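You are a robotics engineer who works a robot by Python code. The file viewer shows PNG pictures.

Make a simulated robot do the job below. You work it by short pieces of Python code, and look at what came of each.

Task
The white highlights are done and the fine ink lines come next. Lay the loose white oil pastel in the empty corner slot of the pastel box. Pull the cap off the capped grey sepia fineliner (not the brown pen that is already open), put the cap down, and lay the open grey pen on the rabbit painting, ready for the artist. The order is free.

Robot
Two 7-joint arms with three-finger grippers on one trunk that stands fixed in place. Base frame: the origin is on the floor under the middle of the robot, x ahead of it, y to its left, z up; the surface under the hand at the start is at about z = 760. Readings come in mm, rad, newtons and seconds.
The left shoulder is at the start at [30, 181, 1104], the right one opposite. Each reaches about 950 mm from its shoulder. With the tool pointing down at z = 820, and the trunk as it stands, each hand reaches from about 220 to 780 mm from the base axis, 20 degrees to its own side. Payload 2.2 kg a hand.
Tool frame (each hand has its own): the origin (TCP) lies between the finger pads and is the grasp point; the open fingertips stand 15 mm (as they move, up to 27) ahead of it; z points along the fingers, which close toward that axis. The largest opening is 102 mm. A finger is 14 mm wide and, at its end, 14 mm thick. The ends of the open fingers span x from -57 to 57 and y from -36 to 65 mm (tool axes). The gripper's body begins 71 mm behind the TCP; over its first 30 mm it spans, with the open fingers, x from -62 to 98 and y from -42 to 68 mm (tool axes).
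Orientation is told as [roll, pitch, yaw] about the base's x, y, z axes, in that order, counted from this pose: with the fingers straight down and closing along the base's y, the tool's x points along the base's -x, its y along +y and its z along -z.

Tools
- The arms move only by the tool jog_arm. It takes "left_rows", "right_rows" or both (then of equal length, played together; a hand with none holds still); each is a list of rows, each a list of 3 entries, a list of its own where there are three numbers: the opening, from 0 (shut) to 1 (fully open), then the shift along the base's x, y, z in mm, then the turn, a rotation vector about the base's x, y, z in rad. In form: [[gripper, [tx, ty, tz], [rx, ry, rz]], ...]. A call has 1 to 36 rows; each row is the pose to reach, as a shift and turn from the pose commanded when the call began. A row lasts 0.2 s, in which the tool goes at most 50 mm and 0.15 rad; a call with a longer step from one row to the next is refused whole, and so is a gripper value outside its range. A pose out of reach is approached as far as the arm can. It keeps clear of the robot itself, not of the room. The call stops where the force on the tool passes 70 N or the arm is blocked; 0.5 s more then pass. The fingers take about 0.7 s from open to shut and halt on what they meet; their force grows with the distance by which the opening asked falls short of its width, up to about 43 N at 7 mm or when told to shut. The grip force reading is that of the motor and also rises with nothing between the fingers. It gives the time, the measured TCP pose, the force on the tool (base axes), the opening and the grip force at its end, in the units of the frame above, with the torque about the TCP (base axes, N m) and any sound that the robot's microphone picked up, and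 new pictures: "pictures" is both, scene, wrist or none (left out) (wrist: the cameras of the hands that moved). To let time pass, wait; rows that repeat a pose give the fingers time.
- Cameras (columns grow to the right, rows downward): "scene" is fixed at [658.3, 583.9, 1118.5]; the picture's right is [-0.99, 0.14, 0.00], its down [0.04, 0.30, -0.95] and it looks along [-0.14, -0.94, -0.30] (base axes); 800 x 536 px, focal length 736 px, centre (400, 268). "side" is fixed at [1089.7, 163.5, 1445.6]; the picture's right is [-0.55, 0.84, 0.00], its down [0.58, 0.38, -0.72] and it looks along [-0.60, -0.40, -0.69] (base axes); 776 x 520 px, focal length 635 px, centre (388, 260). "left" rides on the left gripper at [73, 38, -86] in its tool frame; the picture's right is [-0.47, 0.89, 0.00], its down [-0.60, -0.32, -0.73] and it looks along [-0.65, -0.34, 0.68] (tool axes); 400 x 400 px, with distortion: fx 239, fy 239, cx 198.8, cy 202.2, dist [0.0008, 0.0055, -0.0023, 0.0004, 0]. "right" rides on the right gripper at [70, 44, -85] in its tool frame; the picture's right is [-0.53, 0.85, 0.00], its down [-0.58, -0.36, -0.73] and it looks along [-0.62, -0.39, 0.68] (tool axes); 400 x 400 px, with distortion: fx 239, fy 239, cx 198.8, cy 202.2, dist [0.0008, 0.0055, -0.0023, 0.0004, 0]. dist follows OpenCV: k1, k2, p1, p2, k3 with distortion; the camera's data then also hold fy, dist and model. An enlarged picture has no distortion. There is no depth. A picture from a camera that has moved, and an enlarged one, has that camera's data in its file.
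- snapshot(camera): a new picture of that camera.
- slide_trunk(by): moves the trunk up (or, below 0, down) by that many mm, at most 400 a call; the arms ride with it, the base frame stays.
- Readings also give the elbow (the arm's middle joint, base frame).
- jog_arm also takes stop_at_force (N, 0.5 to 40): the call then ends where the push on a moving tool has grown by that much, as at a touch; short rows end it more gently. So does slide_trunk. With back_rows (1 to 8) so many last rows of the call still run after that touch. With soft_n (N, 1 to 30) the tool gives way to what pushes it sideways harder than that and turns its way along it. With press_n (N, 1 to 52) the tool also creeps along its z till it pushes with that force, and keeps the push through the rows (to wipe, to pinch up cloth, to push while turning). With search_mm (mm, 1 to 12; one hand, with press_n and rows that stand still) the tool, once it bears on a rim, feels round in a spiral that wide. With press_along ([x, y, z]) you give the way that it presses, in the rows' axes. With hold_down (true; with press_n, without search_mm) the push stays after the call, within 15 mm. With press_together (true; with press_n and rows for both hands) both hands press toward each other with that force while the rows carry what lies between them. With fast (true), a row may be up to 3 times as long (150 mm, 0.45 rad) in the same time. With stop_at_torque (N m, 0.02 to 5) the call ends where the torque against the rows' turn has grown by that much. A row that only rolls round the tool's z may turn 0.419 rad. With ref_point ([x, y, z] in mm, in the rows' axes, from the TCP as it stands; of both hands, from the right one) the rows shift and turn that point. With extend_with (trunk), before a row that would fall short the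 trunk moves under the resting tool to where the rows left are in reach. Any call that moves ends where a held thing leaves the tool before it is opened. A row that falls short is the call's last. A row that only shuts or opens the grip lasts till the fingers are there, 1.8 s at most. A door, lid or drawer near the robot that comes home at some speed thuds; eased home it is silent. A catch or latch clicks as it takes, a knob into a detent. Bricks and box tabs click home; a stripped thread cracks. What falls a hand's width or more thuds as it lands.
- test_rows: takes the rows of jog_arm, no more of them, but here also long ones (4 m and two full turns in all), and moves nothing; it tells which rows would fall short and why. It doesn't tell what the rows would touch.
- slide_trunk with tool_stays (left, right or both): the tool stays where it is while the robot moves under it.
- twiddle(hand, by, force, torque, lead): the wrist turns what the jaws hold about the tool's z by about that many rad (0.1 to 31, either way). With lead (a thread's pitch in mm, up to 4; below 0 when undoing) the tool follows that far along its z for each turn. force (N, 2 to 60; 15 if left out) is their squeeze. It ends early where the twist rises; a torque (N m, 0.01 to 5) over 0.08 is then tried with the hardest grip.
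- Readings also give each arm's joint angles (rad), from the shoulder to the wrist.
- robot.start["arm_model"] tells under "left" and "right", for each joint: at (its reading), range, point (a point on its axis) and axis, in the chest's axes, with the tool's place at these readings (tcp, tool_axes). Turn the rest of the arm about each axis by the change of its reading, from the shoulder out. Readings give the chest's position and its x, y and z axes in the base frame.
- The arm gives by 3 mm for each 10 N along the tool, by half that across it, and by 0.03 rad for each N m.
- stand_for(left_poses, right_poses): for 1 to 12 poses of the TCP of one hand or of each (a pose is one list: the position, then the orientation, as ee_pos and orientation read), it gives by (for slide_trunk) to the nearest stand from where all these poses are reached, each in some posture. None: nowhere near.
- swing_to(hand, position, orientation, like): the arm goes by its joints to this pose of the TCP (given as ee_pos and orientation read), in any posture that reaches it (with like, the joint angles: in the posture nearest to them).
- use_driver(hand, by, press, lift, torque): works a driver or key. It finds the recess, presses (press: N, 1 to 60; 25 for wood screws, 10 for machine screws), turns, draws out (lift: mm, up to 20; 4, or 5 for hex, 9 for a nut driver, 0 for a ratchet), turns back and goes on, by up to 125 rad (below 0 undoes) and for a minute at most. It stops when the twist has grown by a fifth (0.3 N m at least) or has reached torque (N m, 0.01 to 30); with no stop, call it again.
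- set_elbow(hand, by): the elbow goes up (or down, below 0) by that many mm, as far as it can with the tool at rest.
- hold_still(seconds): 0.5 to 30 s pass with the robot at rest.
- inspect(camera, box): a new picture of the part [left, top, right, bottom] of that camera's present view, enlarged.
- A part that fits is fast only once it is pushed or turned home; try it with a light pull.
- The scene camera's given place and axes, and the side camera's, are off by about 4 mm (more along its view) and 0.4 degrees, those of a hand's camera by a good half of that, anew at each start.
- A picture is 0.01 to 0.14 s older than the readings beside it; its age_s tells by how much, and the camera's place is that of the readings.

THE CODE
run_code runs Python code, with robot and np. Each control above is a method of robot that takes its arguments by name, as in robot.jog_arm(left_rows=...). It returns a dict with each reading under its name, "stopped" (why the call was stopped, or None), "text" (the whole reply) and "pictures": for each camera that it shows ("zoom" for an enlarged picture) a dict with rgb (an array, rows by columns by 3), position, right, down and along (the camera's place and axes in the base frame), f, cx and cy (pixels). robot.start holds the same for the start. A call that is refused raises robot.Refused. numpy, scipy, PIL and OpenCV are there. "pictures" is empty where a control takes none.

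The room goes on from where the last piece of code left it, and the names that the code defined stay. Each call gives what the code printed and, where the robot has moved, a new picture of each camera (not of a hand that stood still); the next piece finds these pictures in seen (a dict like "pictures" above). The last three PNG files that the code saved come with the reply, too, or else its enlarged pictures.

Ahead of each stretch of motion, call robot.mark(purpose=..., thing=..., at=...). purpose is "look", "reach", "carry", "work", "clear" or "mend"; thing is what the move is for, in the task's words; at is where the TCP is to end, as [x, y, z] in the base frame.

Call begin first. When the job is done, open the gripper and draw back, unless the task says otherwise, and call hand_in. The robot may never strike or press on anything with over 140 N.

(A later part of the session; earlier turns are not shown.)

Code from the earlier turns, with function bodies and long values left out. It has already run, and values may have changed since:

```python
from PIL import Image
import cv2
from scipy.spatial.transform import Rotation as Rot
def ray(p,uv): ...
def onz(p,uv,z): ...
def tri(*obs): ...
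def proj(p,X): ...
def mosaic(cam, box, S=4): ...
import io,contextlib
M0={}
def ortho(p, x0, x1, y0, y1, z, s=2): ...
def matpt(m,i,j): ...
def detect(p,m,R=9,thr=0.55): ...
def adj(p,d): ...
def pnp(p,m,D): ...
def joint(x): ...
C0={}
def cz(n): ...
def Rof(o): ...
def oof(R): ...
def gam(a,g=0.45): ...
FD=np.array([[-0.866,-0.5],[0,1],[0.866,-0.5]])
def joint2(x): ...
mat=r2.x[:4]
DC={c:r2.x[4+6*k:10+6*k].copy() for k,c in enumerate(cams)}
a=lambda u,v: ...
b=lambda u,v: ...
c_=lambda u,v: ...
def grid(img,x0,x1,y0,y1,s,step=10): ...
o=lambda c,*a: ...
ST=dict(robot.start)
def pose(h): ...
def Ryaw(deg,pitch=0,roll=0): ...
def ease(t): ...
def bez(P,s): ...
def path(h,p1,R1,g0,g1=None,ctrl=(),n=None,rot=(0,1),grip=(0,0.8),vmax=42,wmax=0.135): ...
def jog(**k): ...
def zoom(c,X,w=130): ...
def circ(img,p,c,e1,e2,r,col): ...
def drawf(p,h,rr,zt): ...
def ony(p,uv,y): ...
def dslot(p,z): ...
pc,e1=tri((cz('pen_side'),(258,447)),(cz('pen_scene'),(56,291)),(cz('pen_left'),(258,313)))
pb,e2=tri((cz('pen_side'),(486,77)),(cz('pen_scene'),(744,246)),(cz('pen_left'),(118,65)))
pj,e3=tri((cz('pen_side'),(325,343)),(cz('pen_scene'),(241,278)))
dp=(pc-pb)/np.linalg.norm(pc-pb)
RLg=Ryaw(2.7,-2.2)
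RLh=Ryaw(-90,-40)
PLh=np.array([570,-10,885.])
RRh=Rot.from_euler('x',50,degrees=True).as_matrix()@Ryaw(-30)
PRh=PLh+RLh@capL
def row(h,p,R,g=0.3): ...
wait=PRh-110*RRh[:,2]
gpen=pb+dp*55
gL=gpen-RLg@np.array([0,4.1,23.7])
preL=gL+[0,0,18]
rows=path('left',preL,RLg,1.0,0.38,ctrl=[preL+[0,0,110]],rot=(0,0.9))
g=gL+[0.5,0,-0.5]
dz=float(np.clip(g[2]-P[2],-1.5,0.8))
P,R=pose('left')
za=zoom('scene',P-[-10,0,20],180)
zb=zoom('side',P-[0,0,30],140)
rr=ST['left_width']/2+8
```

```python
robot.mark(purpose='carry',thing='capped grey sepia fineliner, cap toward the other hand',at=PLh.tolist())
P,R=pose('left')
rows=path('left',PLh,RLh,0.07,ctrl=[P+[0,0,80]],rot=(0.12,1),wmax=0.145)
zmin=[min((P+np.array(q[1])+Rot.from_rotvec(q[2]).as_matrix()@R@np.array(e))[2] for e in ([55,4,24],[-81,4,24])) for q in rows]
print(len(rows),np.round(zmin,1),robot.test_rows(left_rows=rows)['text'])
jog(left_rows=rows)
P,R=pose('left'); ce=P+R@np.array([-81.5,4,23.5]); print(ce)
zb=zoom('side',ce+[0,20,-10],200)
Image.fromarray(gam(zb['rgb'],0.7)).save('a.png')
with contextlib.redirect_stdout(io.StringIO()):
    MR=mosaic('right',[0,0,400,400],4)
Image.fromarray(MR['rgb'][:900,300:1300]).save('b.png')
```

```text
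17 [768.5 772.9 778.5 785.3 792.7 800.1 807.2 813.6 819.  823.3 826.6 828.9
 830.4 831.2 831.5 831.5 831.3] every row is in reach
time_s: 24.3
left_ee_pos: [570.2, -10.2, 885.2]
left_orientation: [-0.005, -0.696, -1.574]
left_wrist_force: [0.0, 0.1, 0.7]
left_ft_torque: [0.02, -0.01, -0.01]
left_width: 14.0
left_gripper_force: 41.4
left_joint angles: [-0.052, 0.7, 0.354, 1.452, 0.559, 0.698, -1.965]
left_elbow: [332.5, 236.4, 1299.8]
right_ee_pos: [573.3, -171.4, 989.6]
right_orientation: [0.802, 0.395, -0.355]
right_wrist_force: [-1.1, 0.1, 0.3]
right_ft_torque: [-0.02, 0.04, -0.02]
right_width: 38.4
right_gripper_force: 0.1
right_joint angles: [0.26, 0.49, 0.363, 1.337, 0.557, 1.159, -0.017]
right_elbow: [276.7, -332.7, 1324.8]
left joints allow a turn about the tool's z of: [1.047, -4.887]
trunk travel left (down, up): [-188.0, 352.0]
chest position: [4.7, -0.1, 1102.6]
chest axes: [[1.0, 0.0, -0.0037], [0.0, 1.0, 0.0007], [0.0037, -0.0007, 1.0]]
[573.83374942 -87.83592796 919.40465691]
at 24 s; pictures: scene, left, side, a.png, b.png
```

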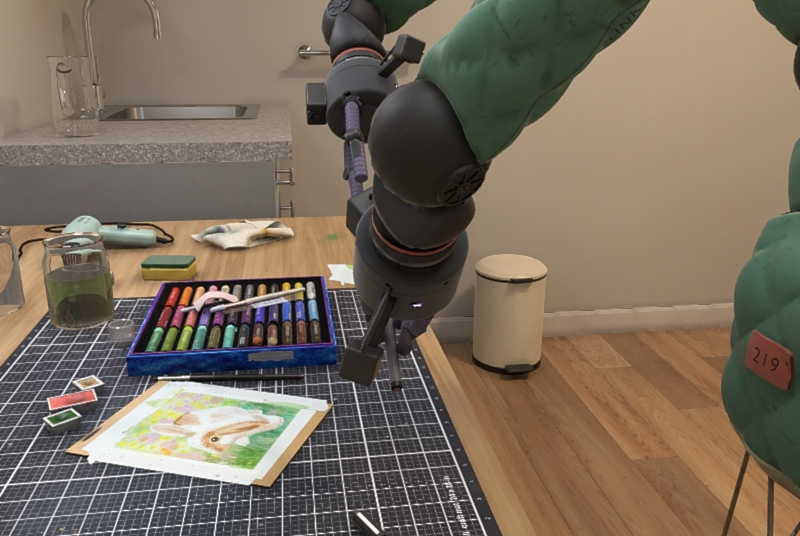

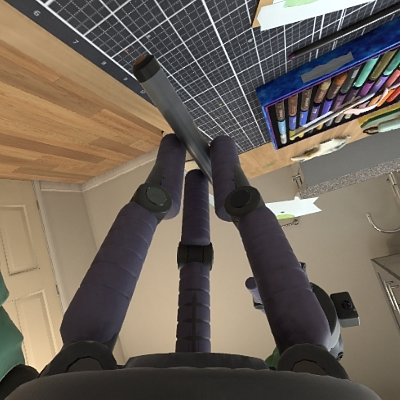

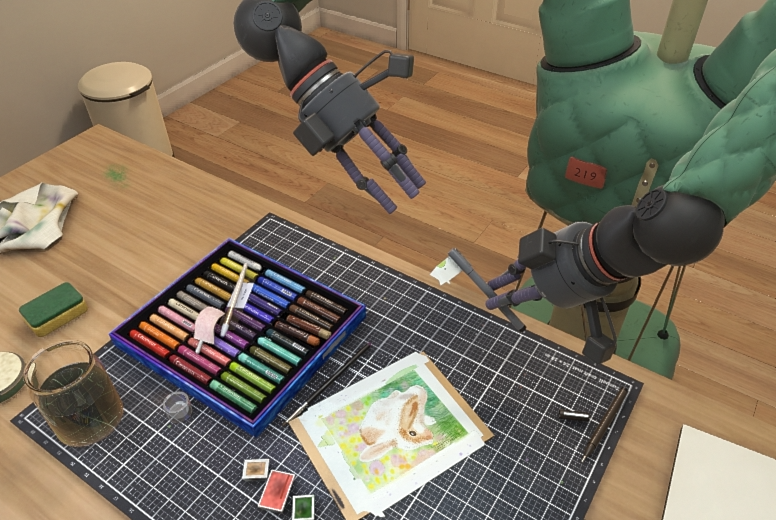

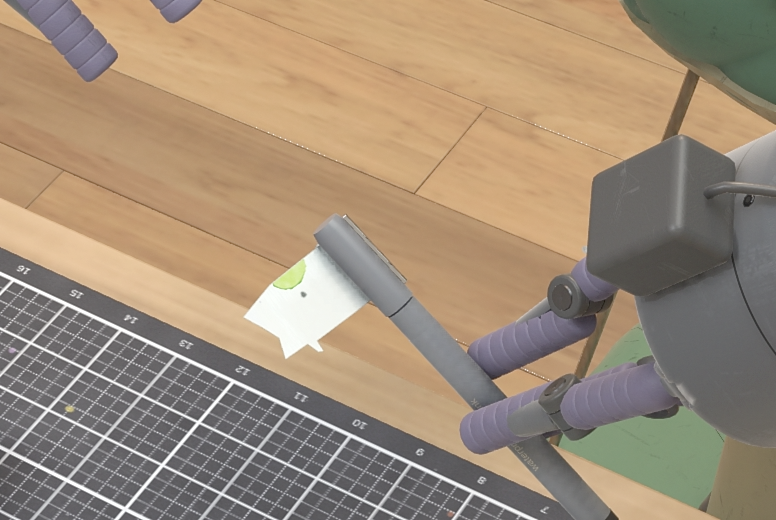

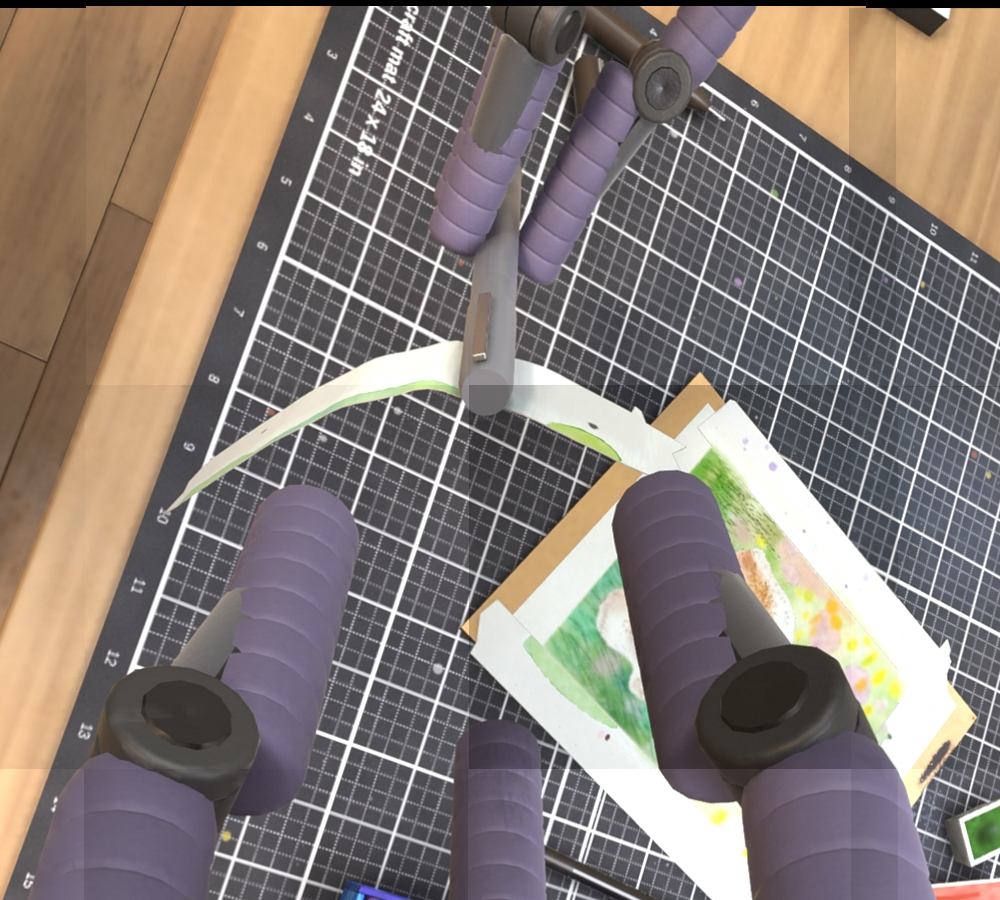

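```python
with contextlib.redirect_stdout(io.StringIO()):
    MS=adj(mosaic('side',[200,200,776,520],4),DC['side'])
    ML=mosaic('left',[0,0,400,400],4)
    z1=zoom('side',ce+[5,10,-15],80)
    z2=robot.inspect(camera='right',box=[165,62,231,128])['pictures']['zoom']
    z3=robot.inspect(camera='left',box=[250,170,330,250])['pictures']['zoom']
    z4=adj(robot.inspect(camera='scene',box=[315,250,385,297])['pictures']['zoom'],DC['scene'])
A=(520,880,-220,100,766,2)
Image.fromarray(np.hstack([grid(ortho(C0['side'],*A),*A[:4],2,20),grid(ortho(MS,*A),*A[:4],2,20)])).save('a.png')
Image.fromarray(np.hstack([z1['rgb'],z4['rgb'][:520]])).save('b.png')
Image.fromarray(np.hstack([z2['rgb'],z3['rgb']])).resize((1600,800),Image.BICUBIC).save('c.png')
```

```text
at 24 s; pictures: a.png, b.png, c.png
```

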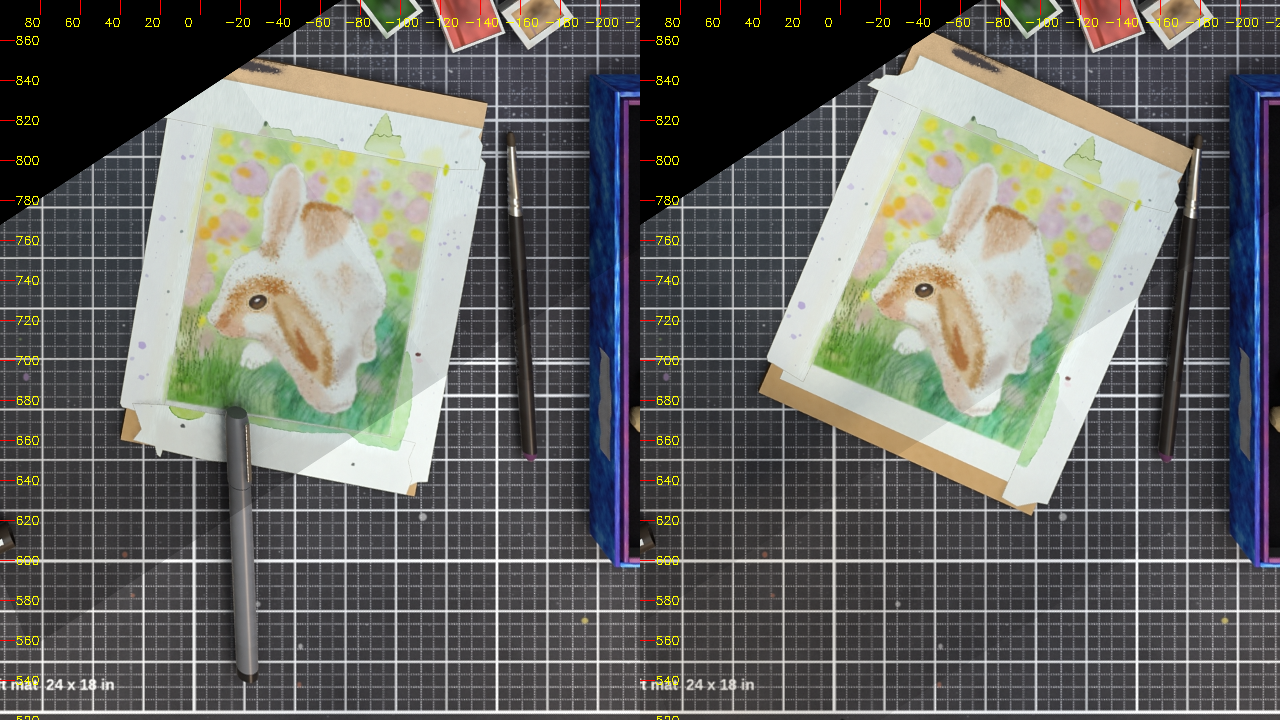

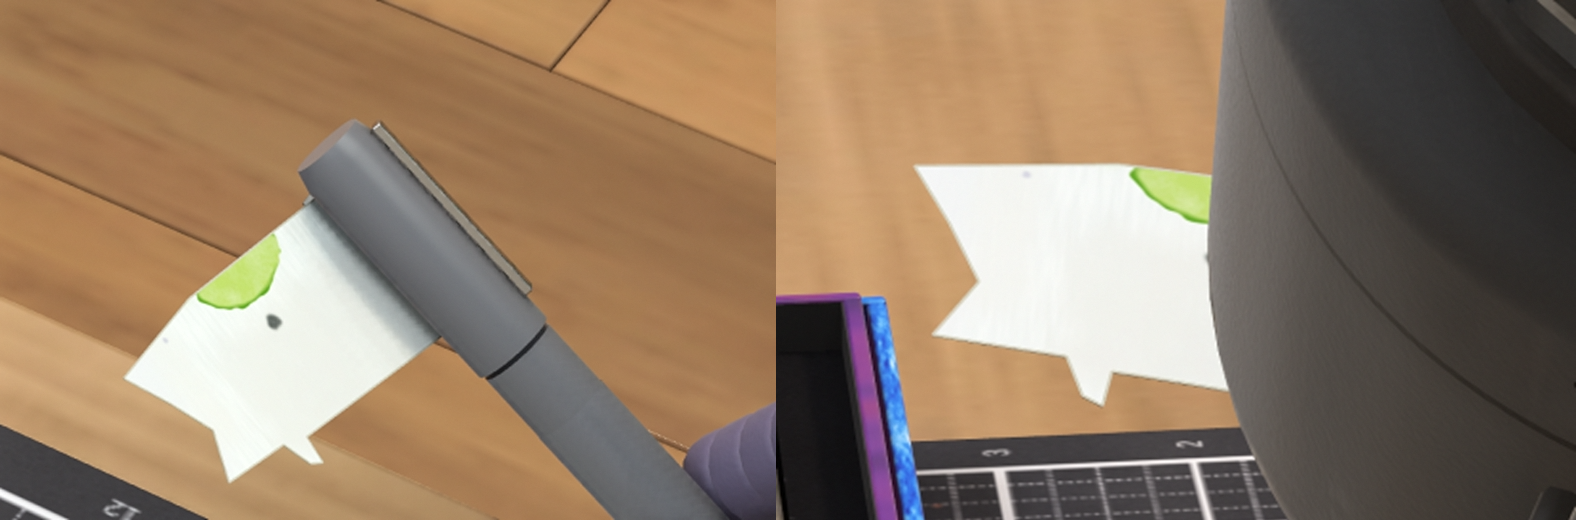

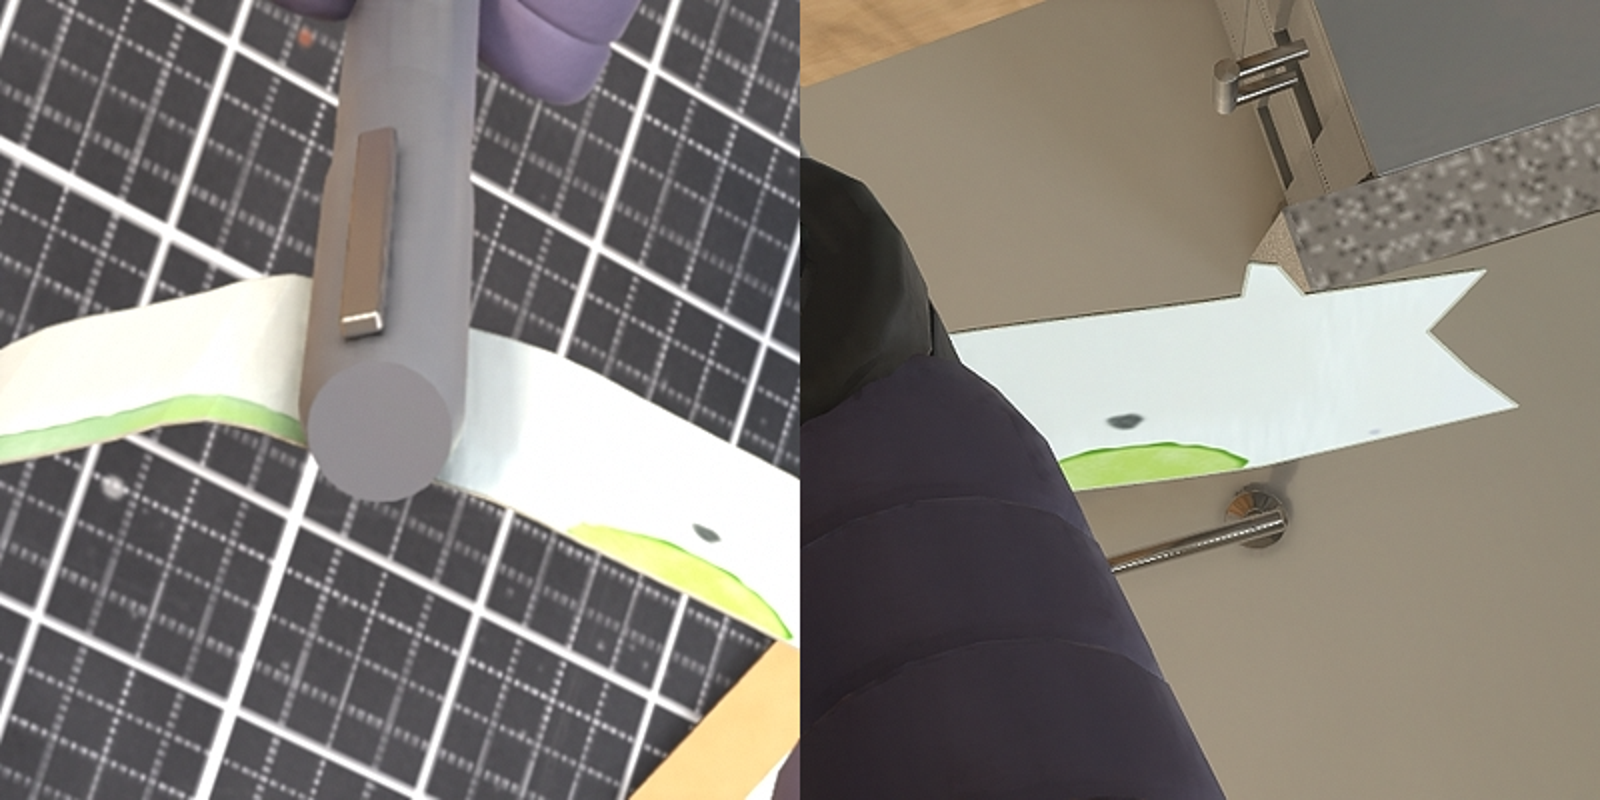

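```python
def boardT(Pic):
    A=(600,880,-200,60,765.5,3)
    i0=cv2.cvtColor(ortho(C0['side'],*A),cv2.COLOR_RGB2GRAY);i1=cv2.cvtColor(ortho(Pic,*A),cv2.COLOR_RGB2GRAY)
    m=np.zeros_like(i0); poly=np.array([[666,-90],[683,15],[814,-6],[795,-118]])
    cv2.fillPoly(m,[np.int32([[(60-y)*3,(880-x)*3] for x,y in poly])],255)
    sf=cv2.SIFT_create(contrastThreshold=0.015);k0,d0=sf.detectAndCompute(i0,m);k1,d1=sf.detectAndCompute(i1,None)
    ms=[a for a,b in cv2.BFMatcher().knnMatch(d0,d1,k=2) if a.distance<0.75*b.distance]
    w=lambda k:[880-k.pt[1]/3,60-k.pt[0]/3]
    M,inl=cv2.estimateAffinePartial2D(np.float32([w(k0[a.queryIdx]) for a in ms]),np.float32([w(k1[a.trainIdx]) for a in ms]),ransacReprojThreshold=0.7)
    c=np.array([738,-50,1.]); print('board: inliers',inl.sum(),'turn',np.degrees(np.arctan2(M[1,0],M[0,0])).round(1),'shift',(M@c-c[:2]).round(1))
    return M
MB=boardT(MS)
def loc(p):
    D=detect(p,mat,R=9); d,e=pnp(p,mat,D); D=detect(adj(p,d),mat,R=2); d,e=pnp(p,mat,D); print('loc',len(D),np.median(e).round(2),d[:3].round(1),np.degrees(d[3:]).round(2)); return adj(p,d),d
MRc,dR=loc(MR)
P,R=pose('left')
capend,e=tri((adj(z2,dR),(380/2,431/2)),(z1,(326,146))); print('cap end',capend,e,R.T@(capend-P))
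w=R@RLg.T@np.array([np.cos(np.radians(-10.5)),np.sin(np.radians(-10.5)),0]); nn=R@RLg.T@np.array([0,0,1.]); ll=np.cross(nn,w)
for nm,o_ in (('corner far',((z1,(124,377)),(z4,(914-776,165)))),('corner near',((z1,(230,483)),(z4,(933-776,334)))),('spot',((z1,(274,322)),(adj(z2,dR),(706/2,532/2))))):
    X,e=tri(*o_); print(nm,X,e,'w,l,n',np.round([(X-capend)@w,(X-capend)@ll,(X-capend)@nn],1))
def onplane(p,uv,X0,n):
    o,d=ray(p,uv); return o+d*((X0-o)@n)/(d@n)
for off,pts in ((-4,[(168,512),(215,478),(260,448),(310,421),(370,401),(425,389),(460,396),(510,411),(560,433),(620,462)]),(-28,[(205,463),(260,422),(315,385),(370,361),(450,340),(520,358),(580,377),(630,410)])):
    print([tuple(np.round([(X-capend)@ll,(X-capend)@nn],1).tolist()) for X in [onplane(MRc,(u+300,v),capend+off*w,w) for u,v in pts]])
A=(620,700,-130,60,766,6)
Image.fromarray(np.vstack([grid(ortho(C0[c],*A),*A[:4],6) for c in ('side','left')])).save('a.png')
Image.fromarray(M0['scene']['rgb'][1540:1980,960:1360]).resize((1000,1100),Image.BICUBIC).save('b.png')
```

```text
board: inliers 843 turn -13.4 shift [  0.8 -14.7]
loc 127 0.11 [ 1.3 -2.2 -0.5] [-0.09  0.25  0.08]
cap end [573.5 -91.4 913.8] [0.0, 0.0] [-80.64247791   3.71060867  30.08840541]
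corner far [624.4 -90.7 915.4] [0.1, 0.1] w,l,n [-11.3  49.6   2. ]
corner near [624.1 -75.6 905.5] [0.0, 0.0] w,l,n [-28.8  45.1   3.4]
spot [599.6 -83.7 908.3] [0.1, 0.1] w,l,n [-15.2  23.2   0.5]
[(-55.0, -71.7), (-46.9, -55.7), (-39.4, -42.1), (-31.2, -29.3), (-21.0, -17.5), (-11.6, -8.4), (-4.5, -5.5), (6.1, -2.3), (17.5, -0.3), (31.5, 1.6)]
[(-57.1, -69.9), (-47.3, -50.6), (-38.0, -33.8), (-28.2, -21.0), (-13.7, -6.4), (2.1, -1.0), (15.9, 3.0), (29.5, 3.1)]
at 24 s; pictures: a.png, b.png
```

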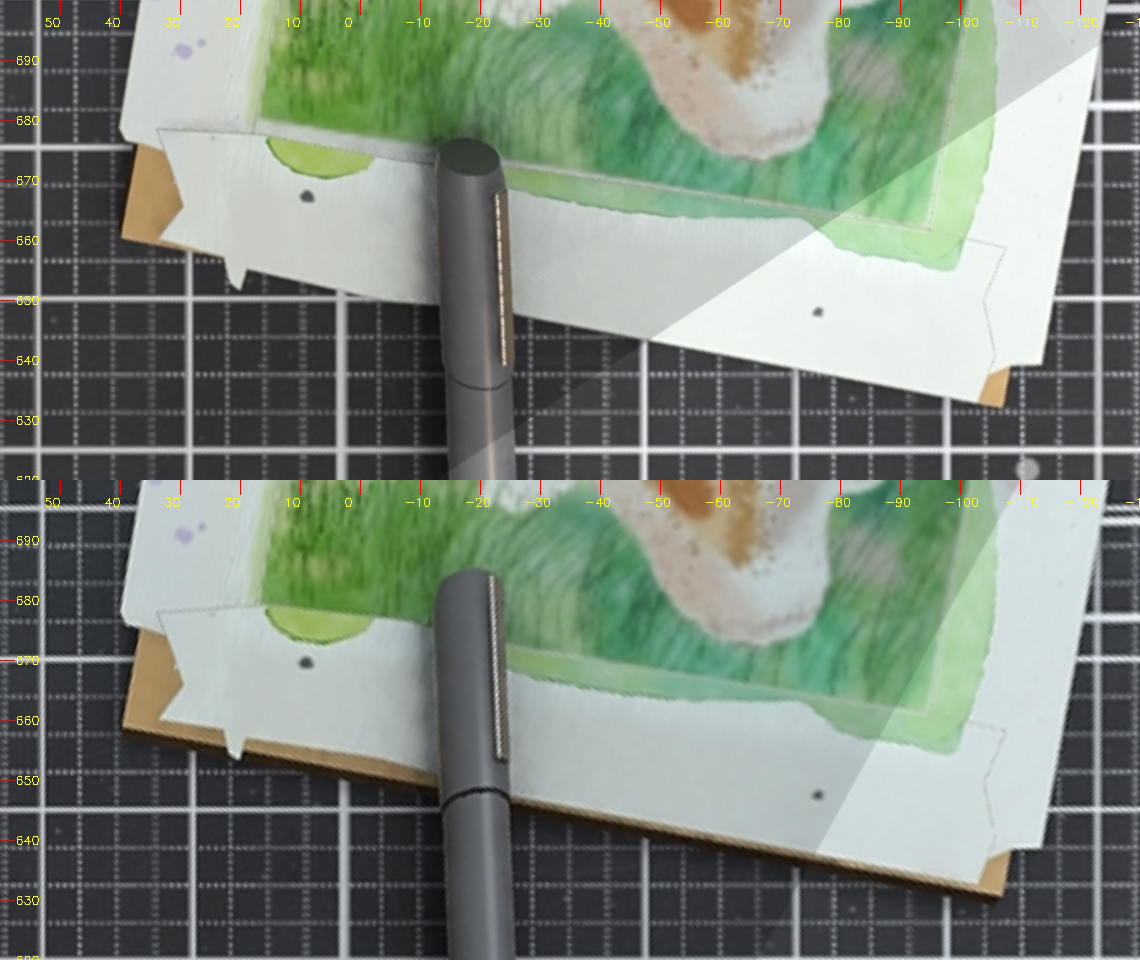

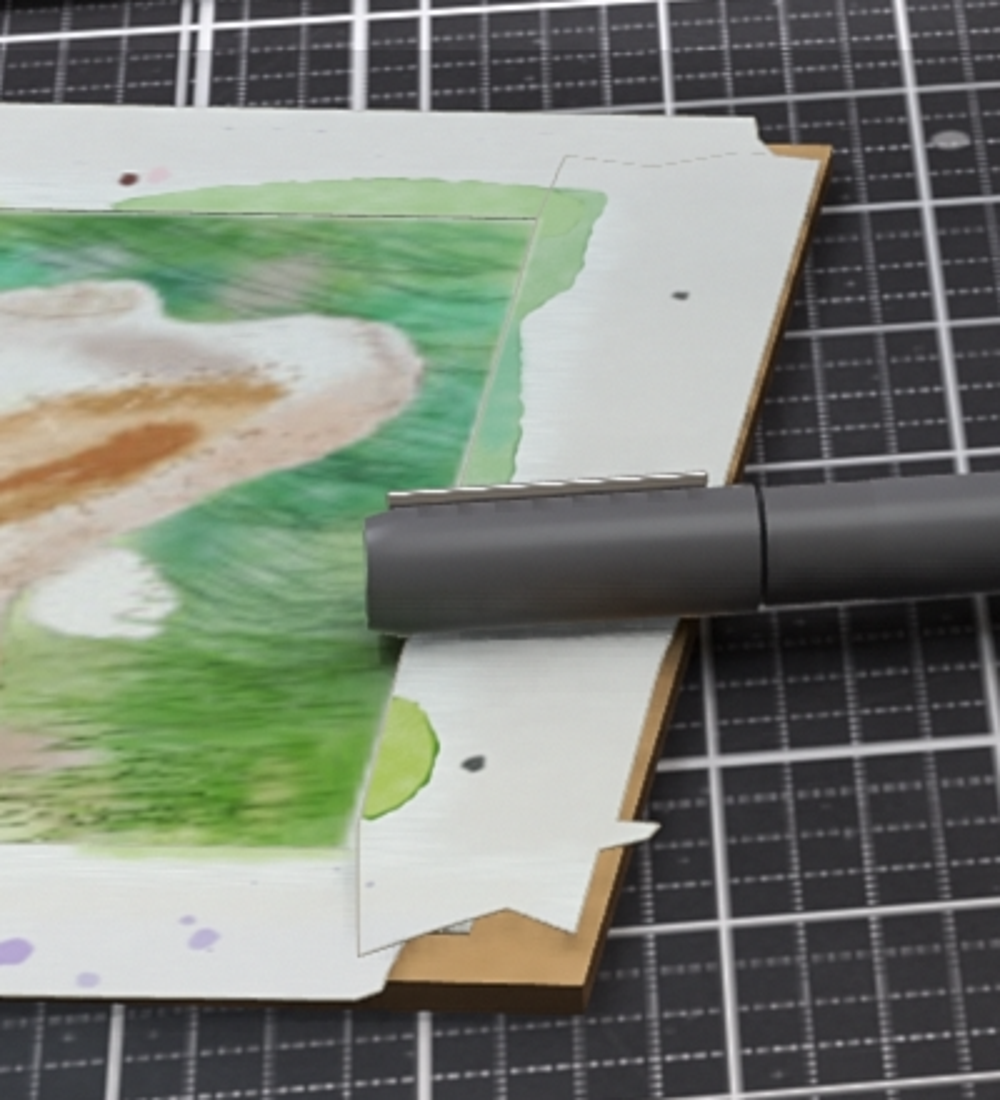

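```python
P,R=pose('left')
be=P+R@np.array([55,4,19])
z5=zoom('scene',be,110); z6=zoom('side',P+R@np.array([20,4,22]),100)
def dpen(p,a,b,P,R):
    img=gam(p['rgb'],0.7); a=np.array(a,float);b=np.array(b,float); d=R@(b-a)/np.linalg.norm(b-a); e1=R[:,1]; e2=np.cross(d,e1)
    for q in (a,b): circ(img,p,P+R@q,e1,e2,5.3,(255,0,0))
    for f in FD: circ(img,p,P+R@np.r_[f*15.5,27],R[:,0],R[:,1],7,(0,255,0))
    return img
Image.fromarray(dpen(z5,[-80.6,3.7,30.1],[54,4,19],P,R)).save('a.png');Image.fromarray(dpen(z6,[-80.6,3.7,30.1],[54,4,19],P,R)).save('b.png')
Image.fromarray(gam(ML['rgb'][150:950,400:1200],0.6)).save('c.png')
```

```text
at 24 s; pictures: a.png, b.png, c.png
```

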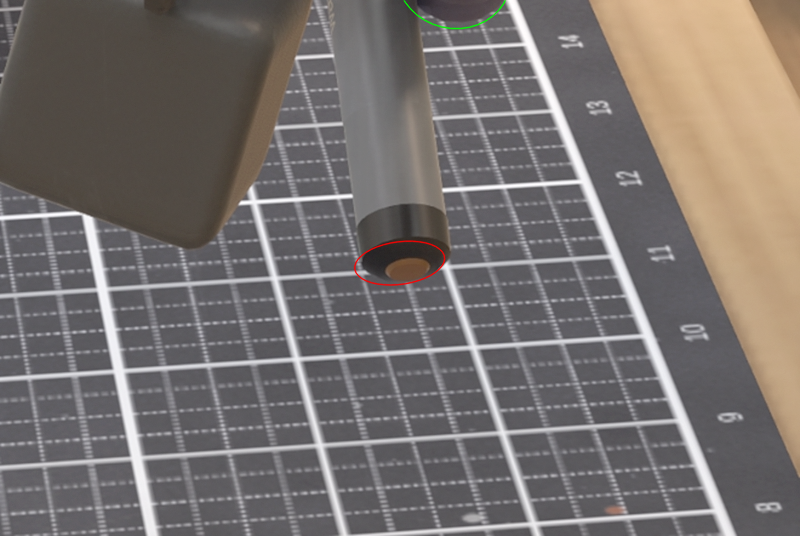

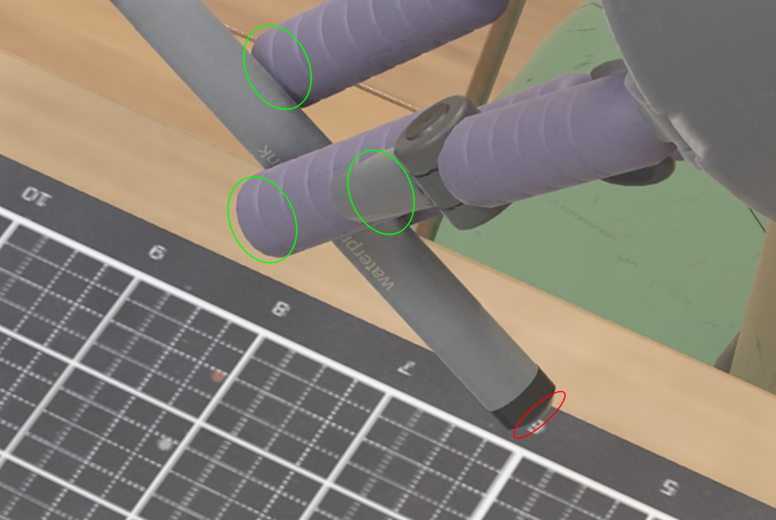

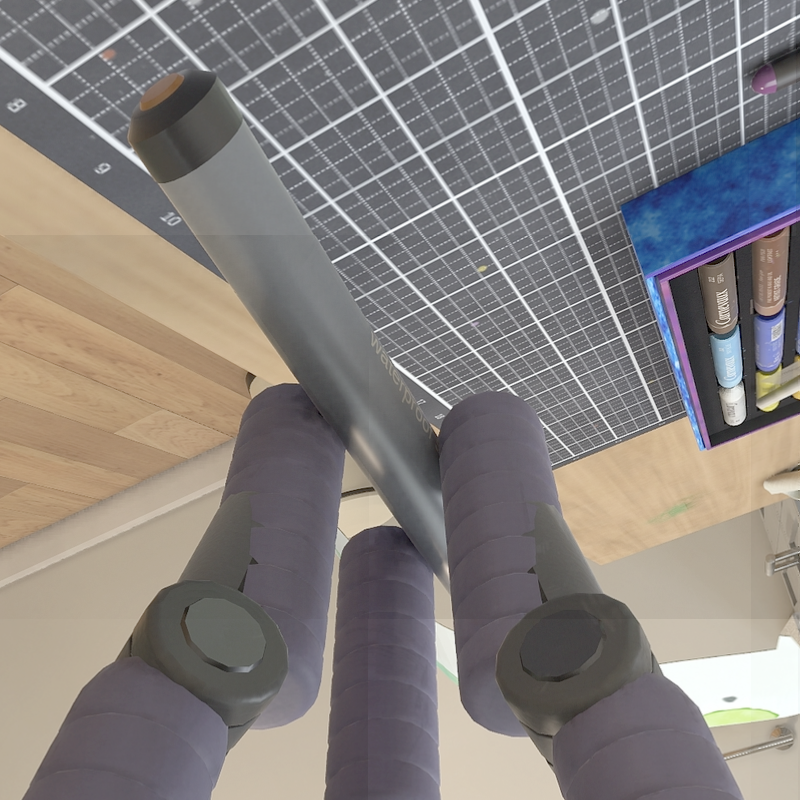

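```python
pcT=np.r_[MB@np.r_[pc[:2],1],771.8]; th=np.radians(-23.9)
wB=np.array([np.cos(th),np.sin(th),0]); lB=np.array([-np.sin(th),np.cos(th),0])
capL=np.array([-80.6,3.7,30.1])
RLlay=Ryaw(2.7-15.7,-4.3)
hov=pcT-39*lB; hov[2]=862
PLhov=hov-RLlay@capL; print(pcT,PLhov)
robot.mark(purpose='mend',thing='tape strip back on the edge of the rabbit painting',at=(pcT-RLlay@capL).round(1).tolist())
rows=path('left',PLhov,RLlay,0.07,wmax=0.14)
P,R=pose('left')
zmin=[min((P+np.array(q[1])+Rot.from_rotvec(q[2]).as_matrix()@R@np.array(e))[2] for e in ([-55,-50,108],[-80,-50,108])) for q in rows]
print(len(rows),np.round(zmin,1),robot.test_rows(left_rows=rows)['text'])
jog(left_rows=rows)
za=zoom('scene',hov+[-15,-10,-45],200); zb=zoom('side',hov+[-15,-10,-45],170)
Image.fromarray(za['rgb']).save('a.png');Image.fromarray(zb['rgb']).save('b.png')
with contextlib.redirect_stdout(io.StringIO()):
    MR=mosaic('right',[0,0,400,400],4); ML=mosaic('left',[0,0,400,400],4)
Image.fromarray(np.hstack([MR['rgb'][200:1000,450:1250],ML['rgb'][300:1100,400:1200]])).save('c.png')
```

```text
[688.19882478 -17.98851316 771.8       ] [591.05380363 -38.66188521 885.97198714]
14 [836.1 833.7 830.7 826.9 822.5 817.5 812.2 806.8 801.4 796.4 791.8 787.9
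 784.7 782.4] every row is in reach
time_s: 27.6
left_ee_pos: [590.9, -39.8, 886.6]
left_orientation: [0.002, -0.078, -0.225]
left_wrist_force: [0.6, 0.2, -0.7]
left_ft_torque: [0.01, -0.01, 0.03]
left_width: 14.0
left_gripper_force: 41.4
left_joint angles: [-0.367, 0.827, 0.284, 1.318, -0.476, 0.815, 0.475]
left_elbow: [331.3, 133.6, 1309.4]
right_ee_pos: [573.3, -171.6, 989.6]
right_orientation: [0.802, 0.395, -0.355]
right_wrist_force: [0.8, 0.0, -0.4]
right_ft_torque: [0.0, 0.02, 0.01]
right_width: 38.4
right_gripper_force: 0.0
right_joint angles: [0.26, 0.49, 0.365, 1.337, 0.557, 1.159, -0.017]
right_elbow: [275.2, -329.8, 1325.0]
left joints allow a turn about the tool's z of: [3.491, -2.443]
trunk travel left (down, up): [-188.0, 352.0]
chest position: [4.7, -0.6, 1102.6]
chest axes: [[1.0, 0.0, -0.0037], [0.0, 1.0, 0.0012], [0.0037, -0.0012, 1.0]]
at 28 s; pictures: scene, left, side, a.png, b.png, c.png
```

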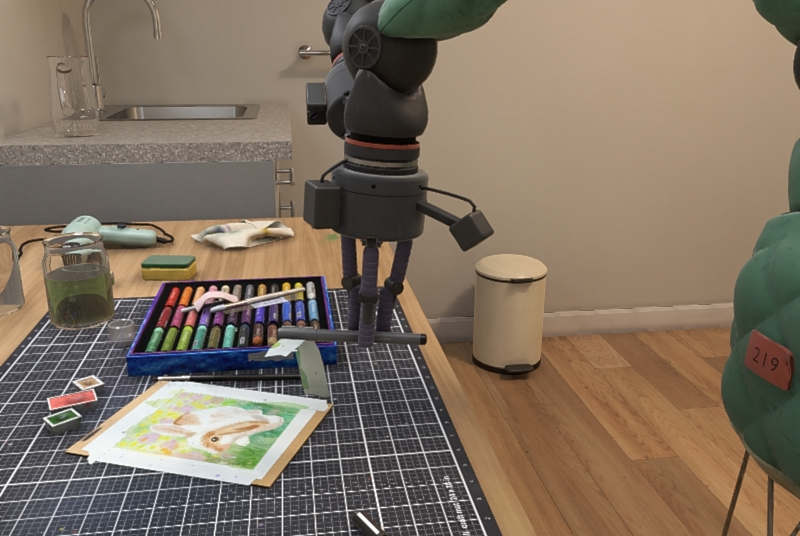

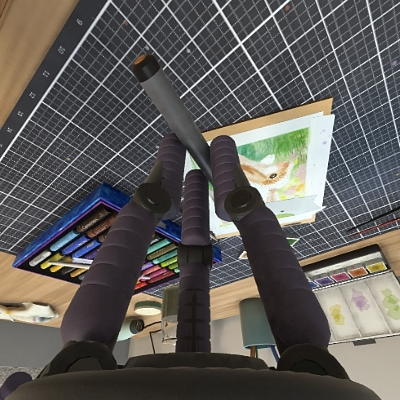

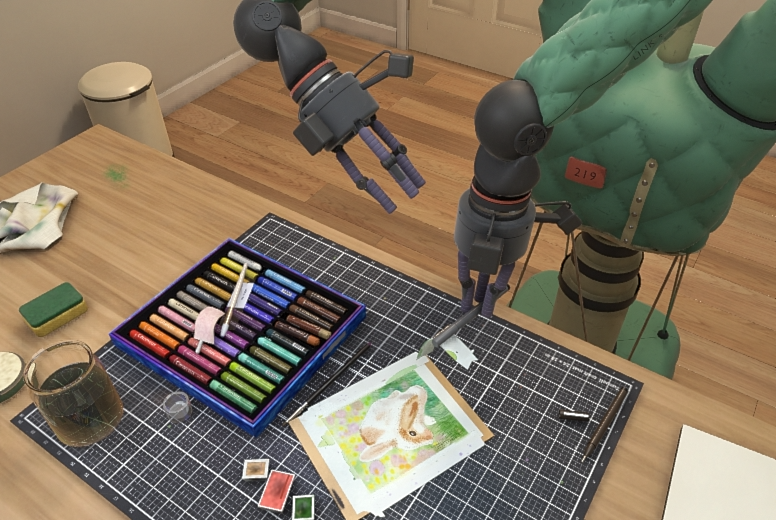

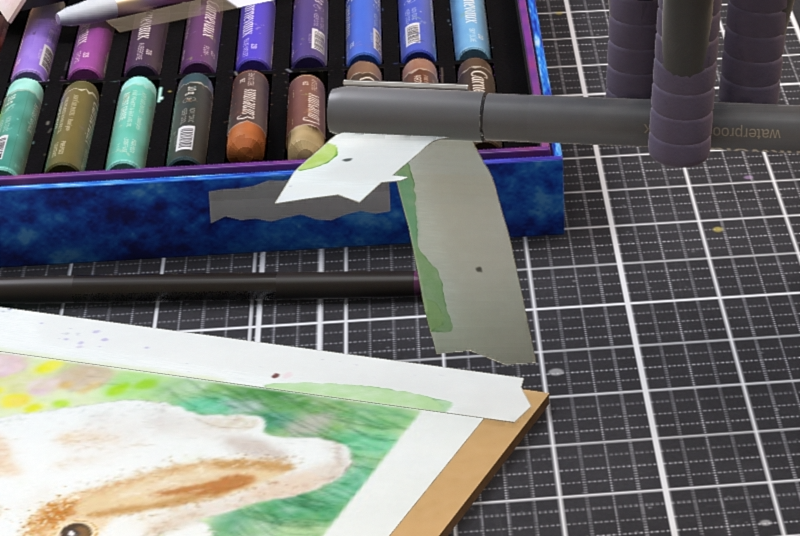

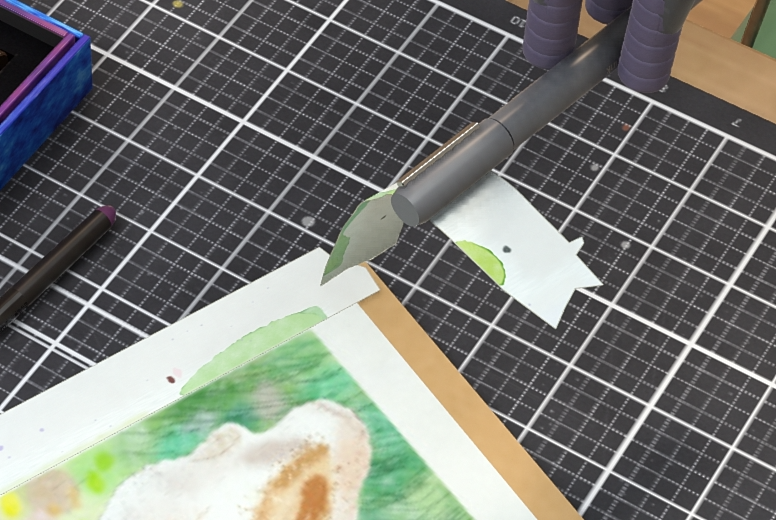

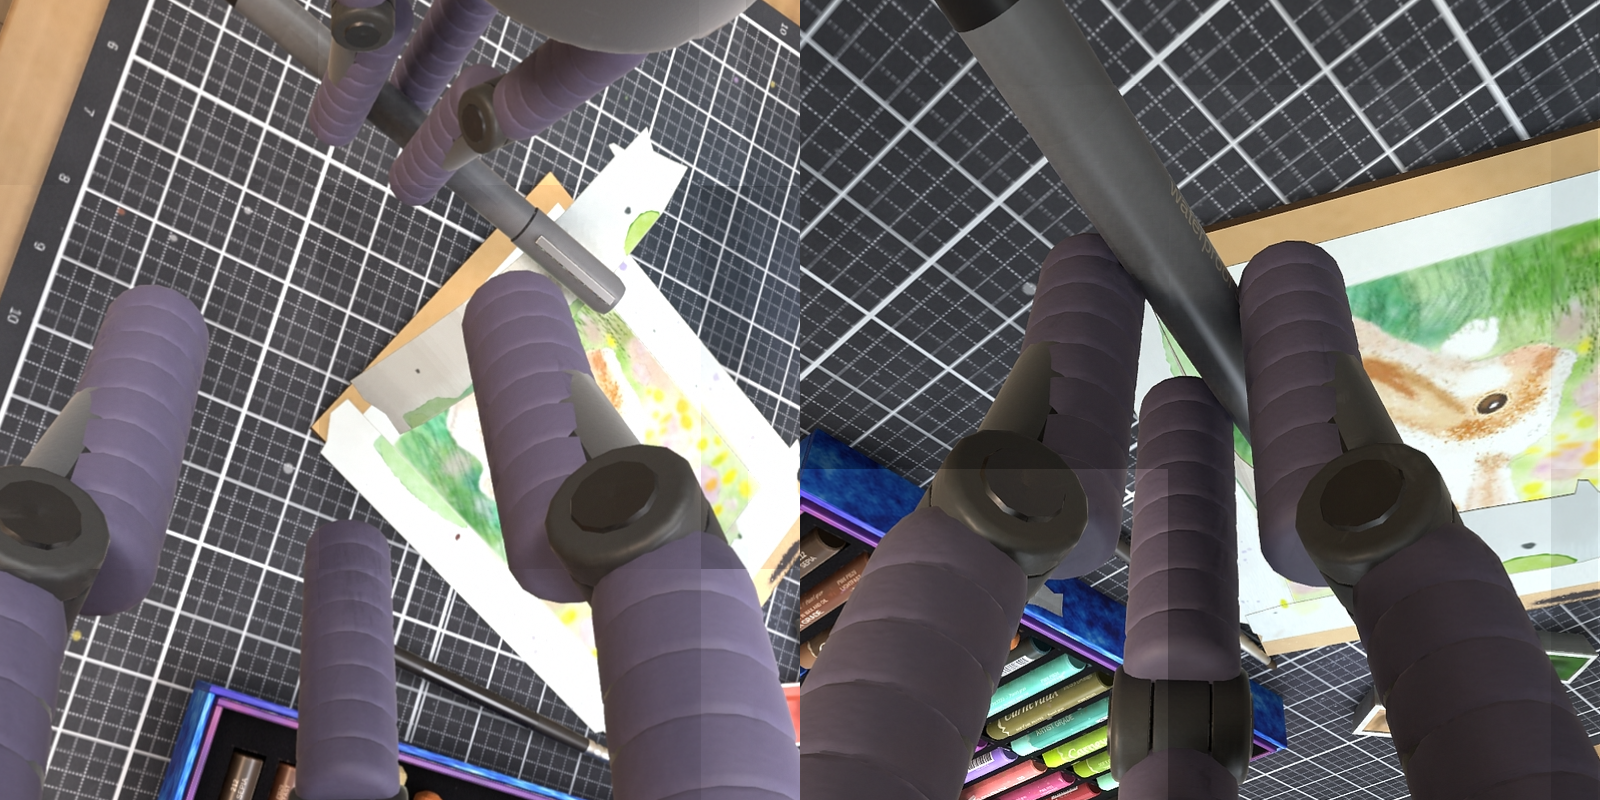

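```python
MRc,dR=loc(MR)
rr_=lambda u,v:(MRc,(u+450,v+200))
def B(X): return np.round([(X-pcT)@wB,(X-pcT)@lB,X[2]],1)
feat={'long far':([(za,(436,353)),(zb,(321,285)),rr_(400,434)],(659,-107.5)),
'long near':([(za,(534,362)),rr_(352,385)],(633.5,-103)),
'long spot':([(za,(479,269)),(zb,(383,216)),rr_(417,371)],(648,-76)),
'short far':([(za,(276,203)),(zb,(556,328)),rr_(686,166)],(678.5,33.5)),
'short near':([(za,(359,202)),(zb,(602,285)),rr_(648,128)],(660,33)),
'spot':([(za,(347,159)),(zb,(507,249)),rr_(628,210)],(668.5,9.3)),
'cap end':([(za,(330,108)),(zb,(404,207))],pc[:2]),
'joint':([(za,(482,116)),(zb,(499,134))],pj[:2])}
for k,(o_,x0) in feat.items():
    X,e=tri(*o_); print(k,X,e,'now',B(X),'home',B(np.r_[MB@np.r_[x0,1],766]))
```

```text
loc 115 0.11 [ 1.3 -2.2 -0.4] [-0.1   0.25  0.08]
long far [649.8 -90.1 780.9] [0.0, 0.3, 0.3] now [ -5.9 -81.5 780.9] home [ -2.1 -93.1 766. ]
long near [626.4 -80.9 781.5] [0.5, 0.5] now [-31.  -82.6 781.5] home [-28.  -93.4 766. ]
long spot [638.8 -77.2 809.3] [0.0, 0.1, 0.1] now [-21.2 -74.1 809.3] home [-18.6 -64.2 766. ]
short far [683.3  -3.7 862.4] [0.0, 0.1, 0.1] now [-10.3  11.1 862.4] home [ -8.6  49.1 766. ]
short near [ 6.661e+02 -2.000e-01  8.632e+02] [0.4, 0.0, 0.4] now [-27.4   7.3 863.2] home [-26.7  45.2 766. ]
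spot [668.4 -25.8 862.1] [0.1, 0.0, 0.1] now [-14.9 -15.2 862.1] home [-14.   23.4 766. ]
cap end [672.  -53.7 863.2] [0.2, 0.2] now [-3.000e-01 -3.920e+01  8.632e+02] home [  0.   0. 766.]
joint [637.6 -45.3 862.9] [0.5, 0.5] now [-35.2 -45.5 862.9] home [-35.1  -7.7 766. ]
at 28 s; pictures: none, as the robot has not moved
```

```python
now=np.array([-0.3,-39.2,863.2])
pts=[[0.5,-43,861.5],[1.3,-48,857],[1.7,-50.4,851.5],[1.7,-50.2,848]]
for ph in (55,48,40,32,24,17,11,6,3):
    ch=np.interp(ph,[0,15,30,45,60],[93.2,92.8,92.0,90.5,88.4])
    pts.append([1.7,-93.2+ch*np.cos(np.radians(ph))-1.5*ph/60,766+5.7+ch*np.sin(np.radians(ph))])
rows=[[0.07,((q[0]-now[0])*wB+(q[1]-now[1])*lB+[0,0,q[2]-now[2]]).round(2).tolist(),[0,0,0]] for q in pts]
jog(left_rows=rows)
def look3(c=None,w1=240,w2=190):
    global za,zb,MR
    c=pcT+[-25,-15,0] if c is None else c
    za=zoom('scene',c,w1); zb=zoom('side',c,w2)
    Image.fromarray(za['rgb']).save('a.png');Image.fromarray(zb['rgb']).save('b.png')
look3()
```

```text
time_s: 30.7
left_ee_pos: [608.1, -5.4, 800.6]
left_orientation: [0.003, -0.075, -0.228]
left_wrist_force: [1.4, 0.0, 0.0]
left_ft_torque: [0.04, 0.02, -0.06]
left_width: 14.0
left_gripper_force: 41.7
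left_joint angles: [-0.255, 0.953, 0.319, 1.244, -0.545, 0.709, 0.445]
left_elbow: [363.4, 145.8, 1252.1]
right_ee_pos: [573.4, -171.7, 989.5]
right_orientation: [0.802, 0.395, -0.355]
right_wrist_force: [-0.4, -0.3, -0.2]
right_ft_torque: [-0.02, 0.01, -0.01]
right_width: 38.4
right_gripper_force: 0.1
right_joint angles: [0.26, 0.49, 0.365, 1.337, 0.557, 1.159, -0.017]
right_elbow: [278.5, -330.8, 1327.1]
left joints allow a turn about the tool's z of: [3.316, -2.618]
trunk travel left (down, up): [-188.0, 352.0]
chest position: [4.9, -0.5, 1102.6]
chest axes: [[1.0, 0.0, -0.0039], [0.0, 1.0, 0.0011], [0.0039, -0.0011, 1.0]]
at 31 s; pictures: scene, left, side, a.png, b.png
```

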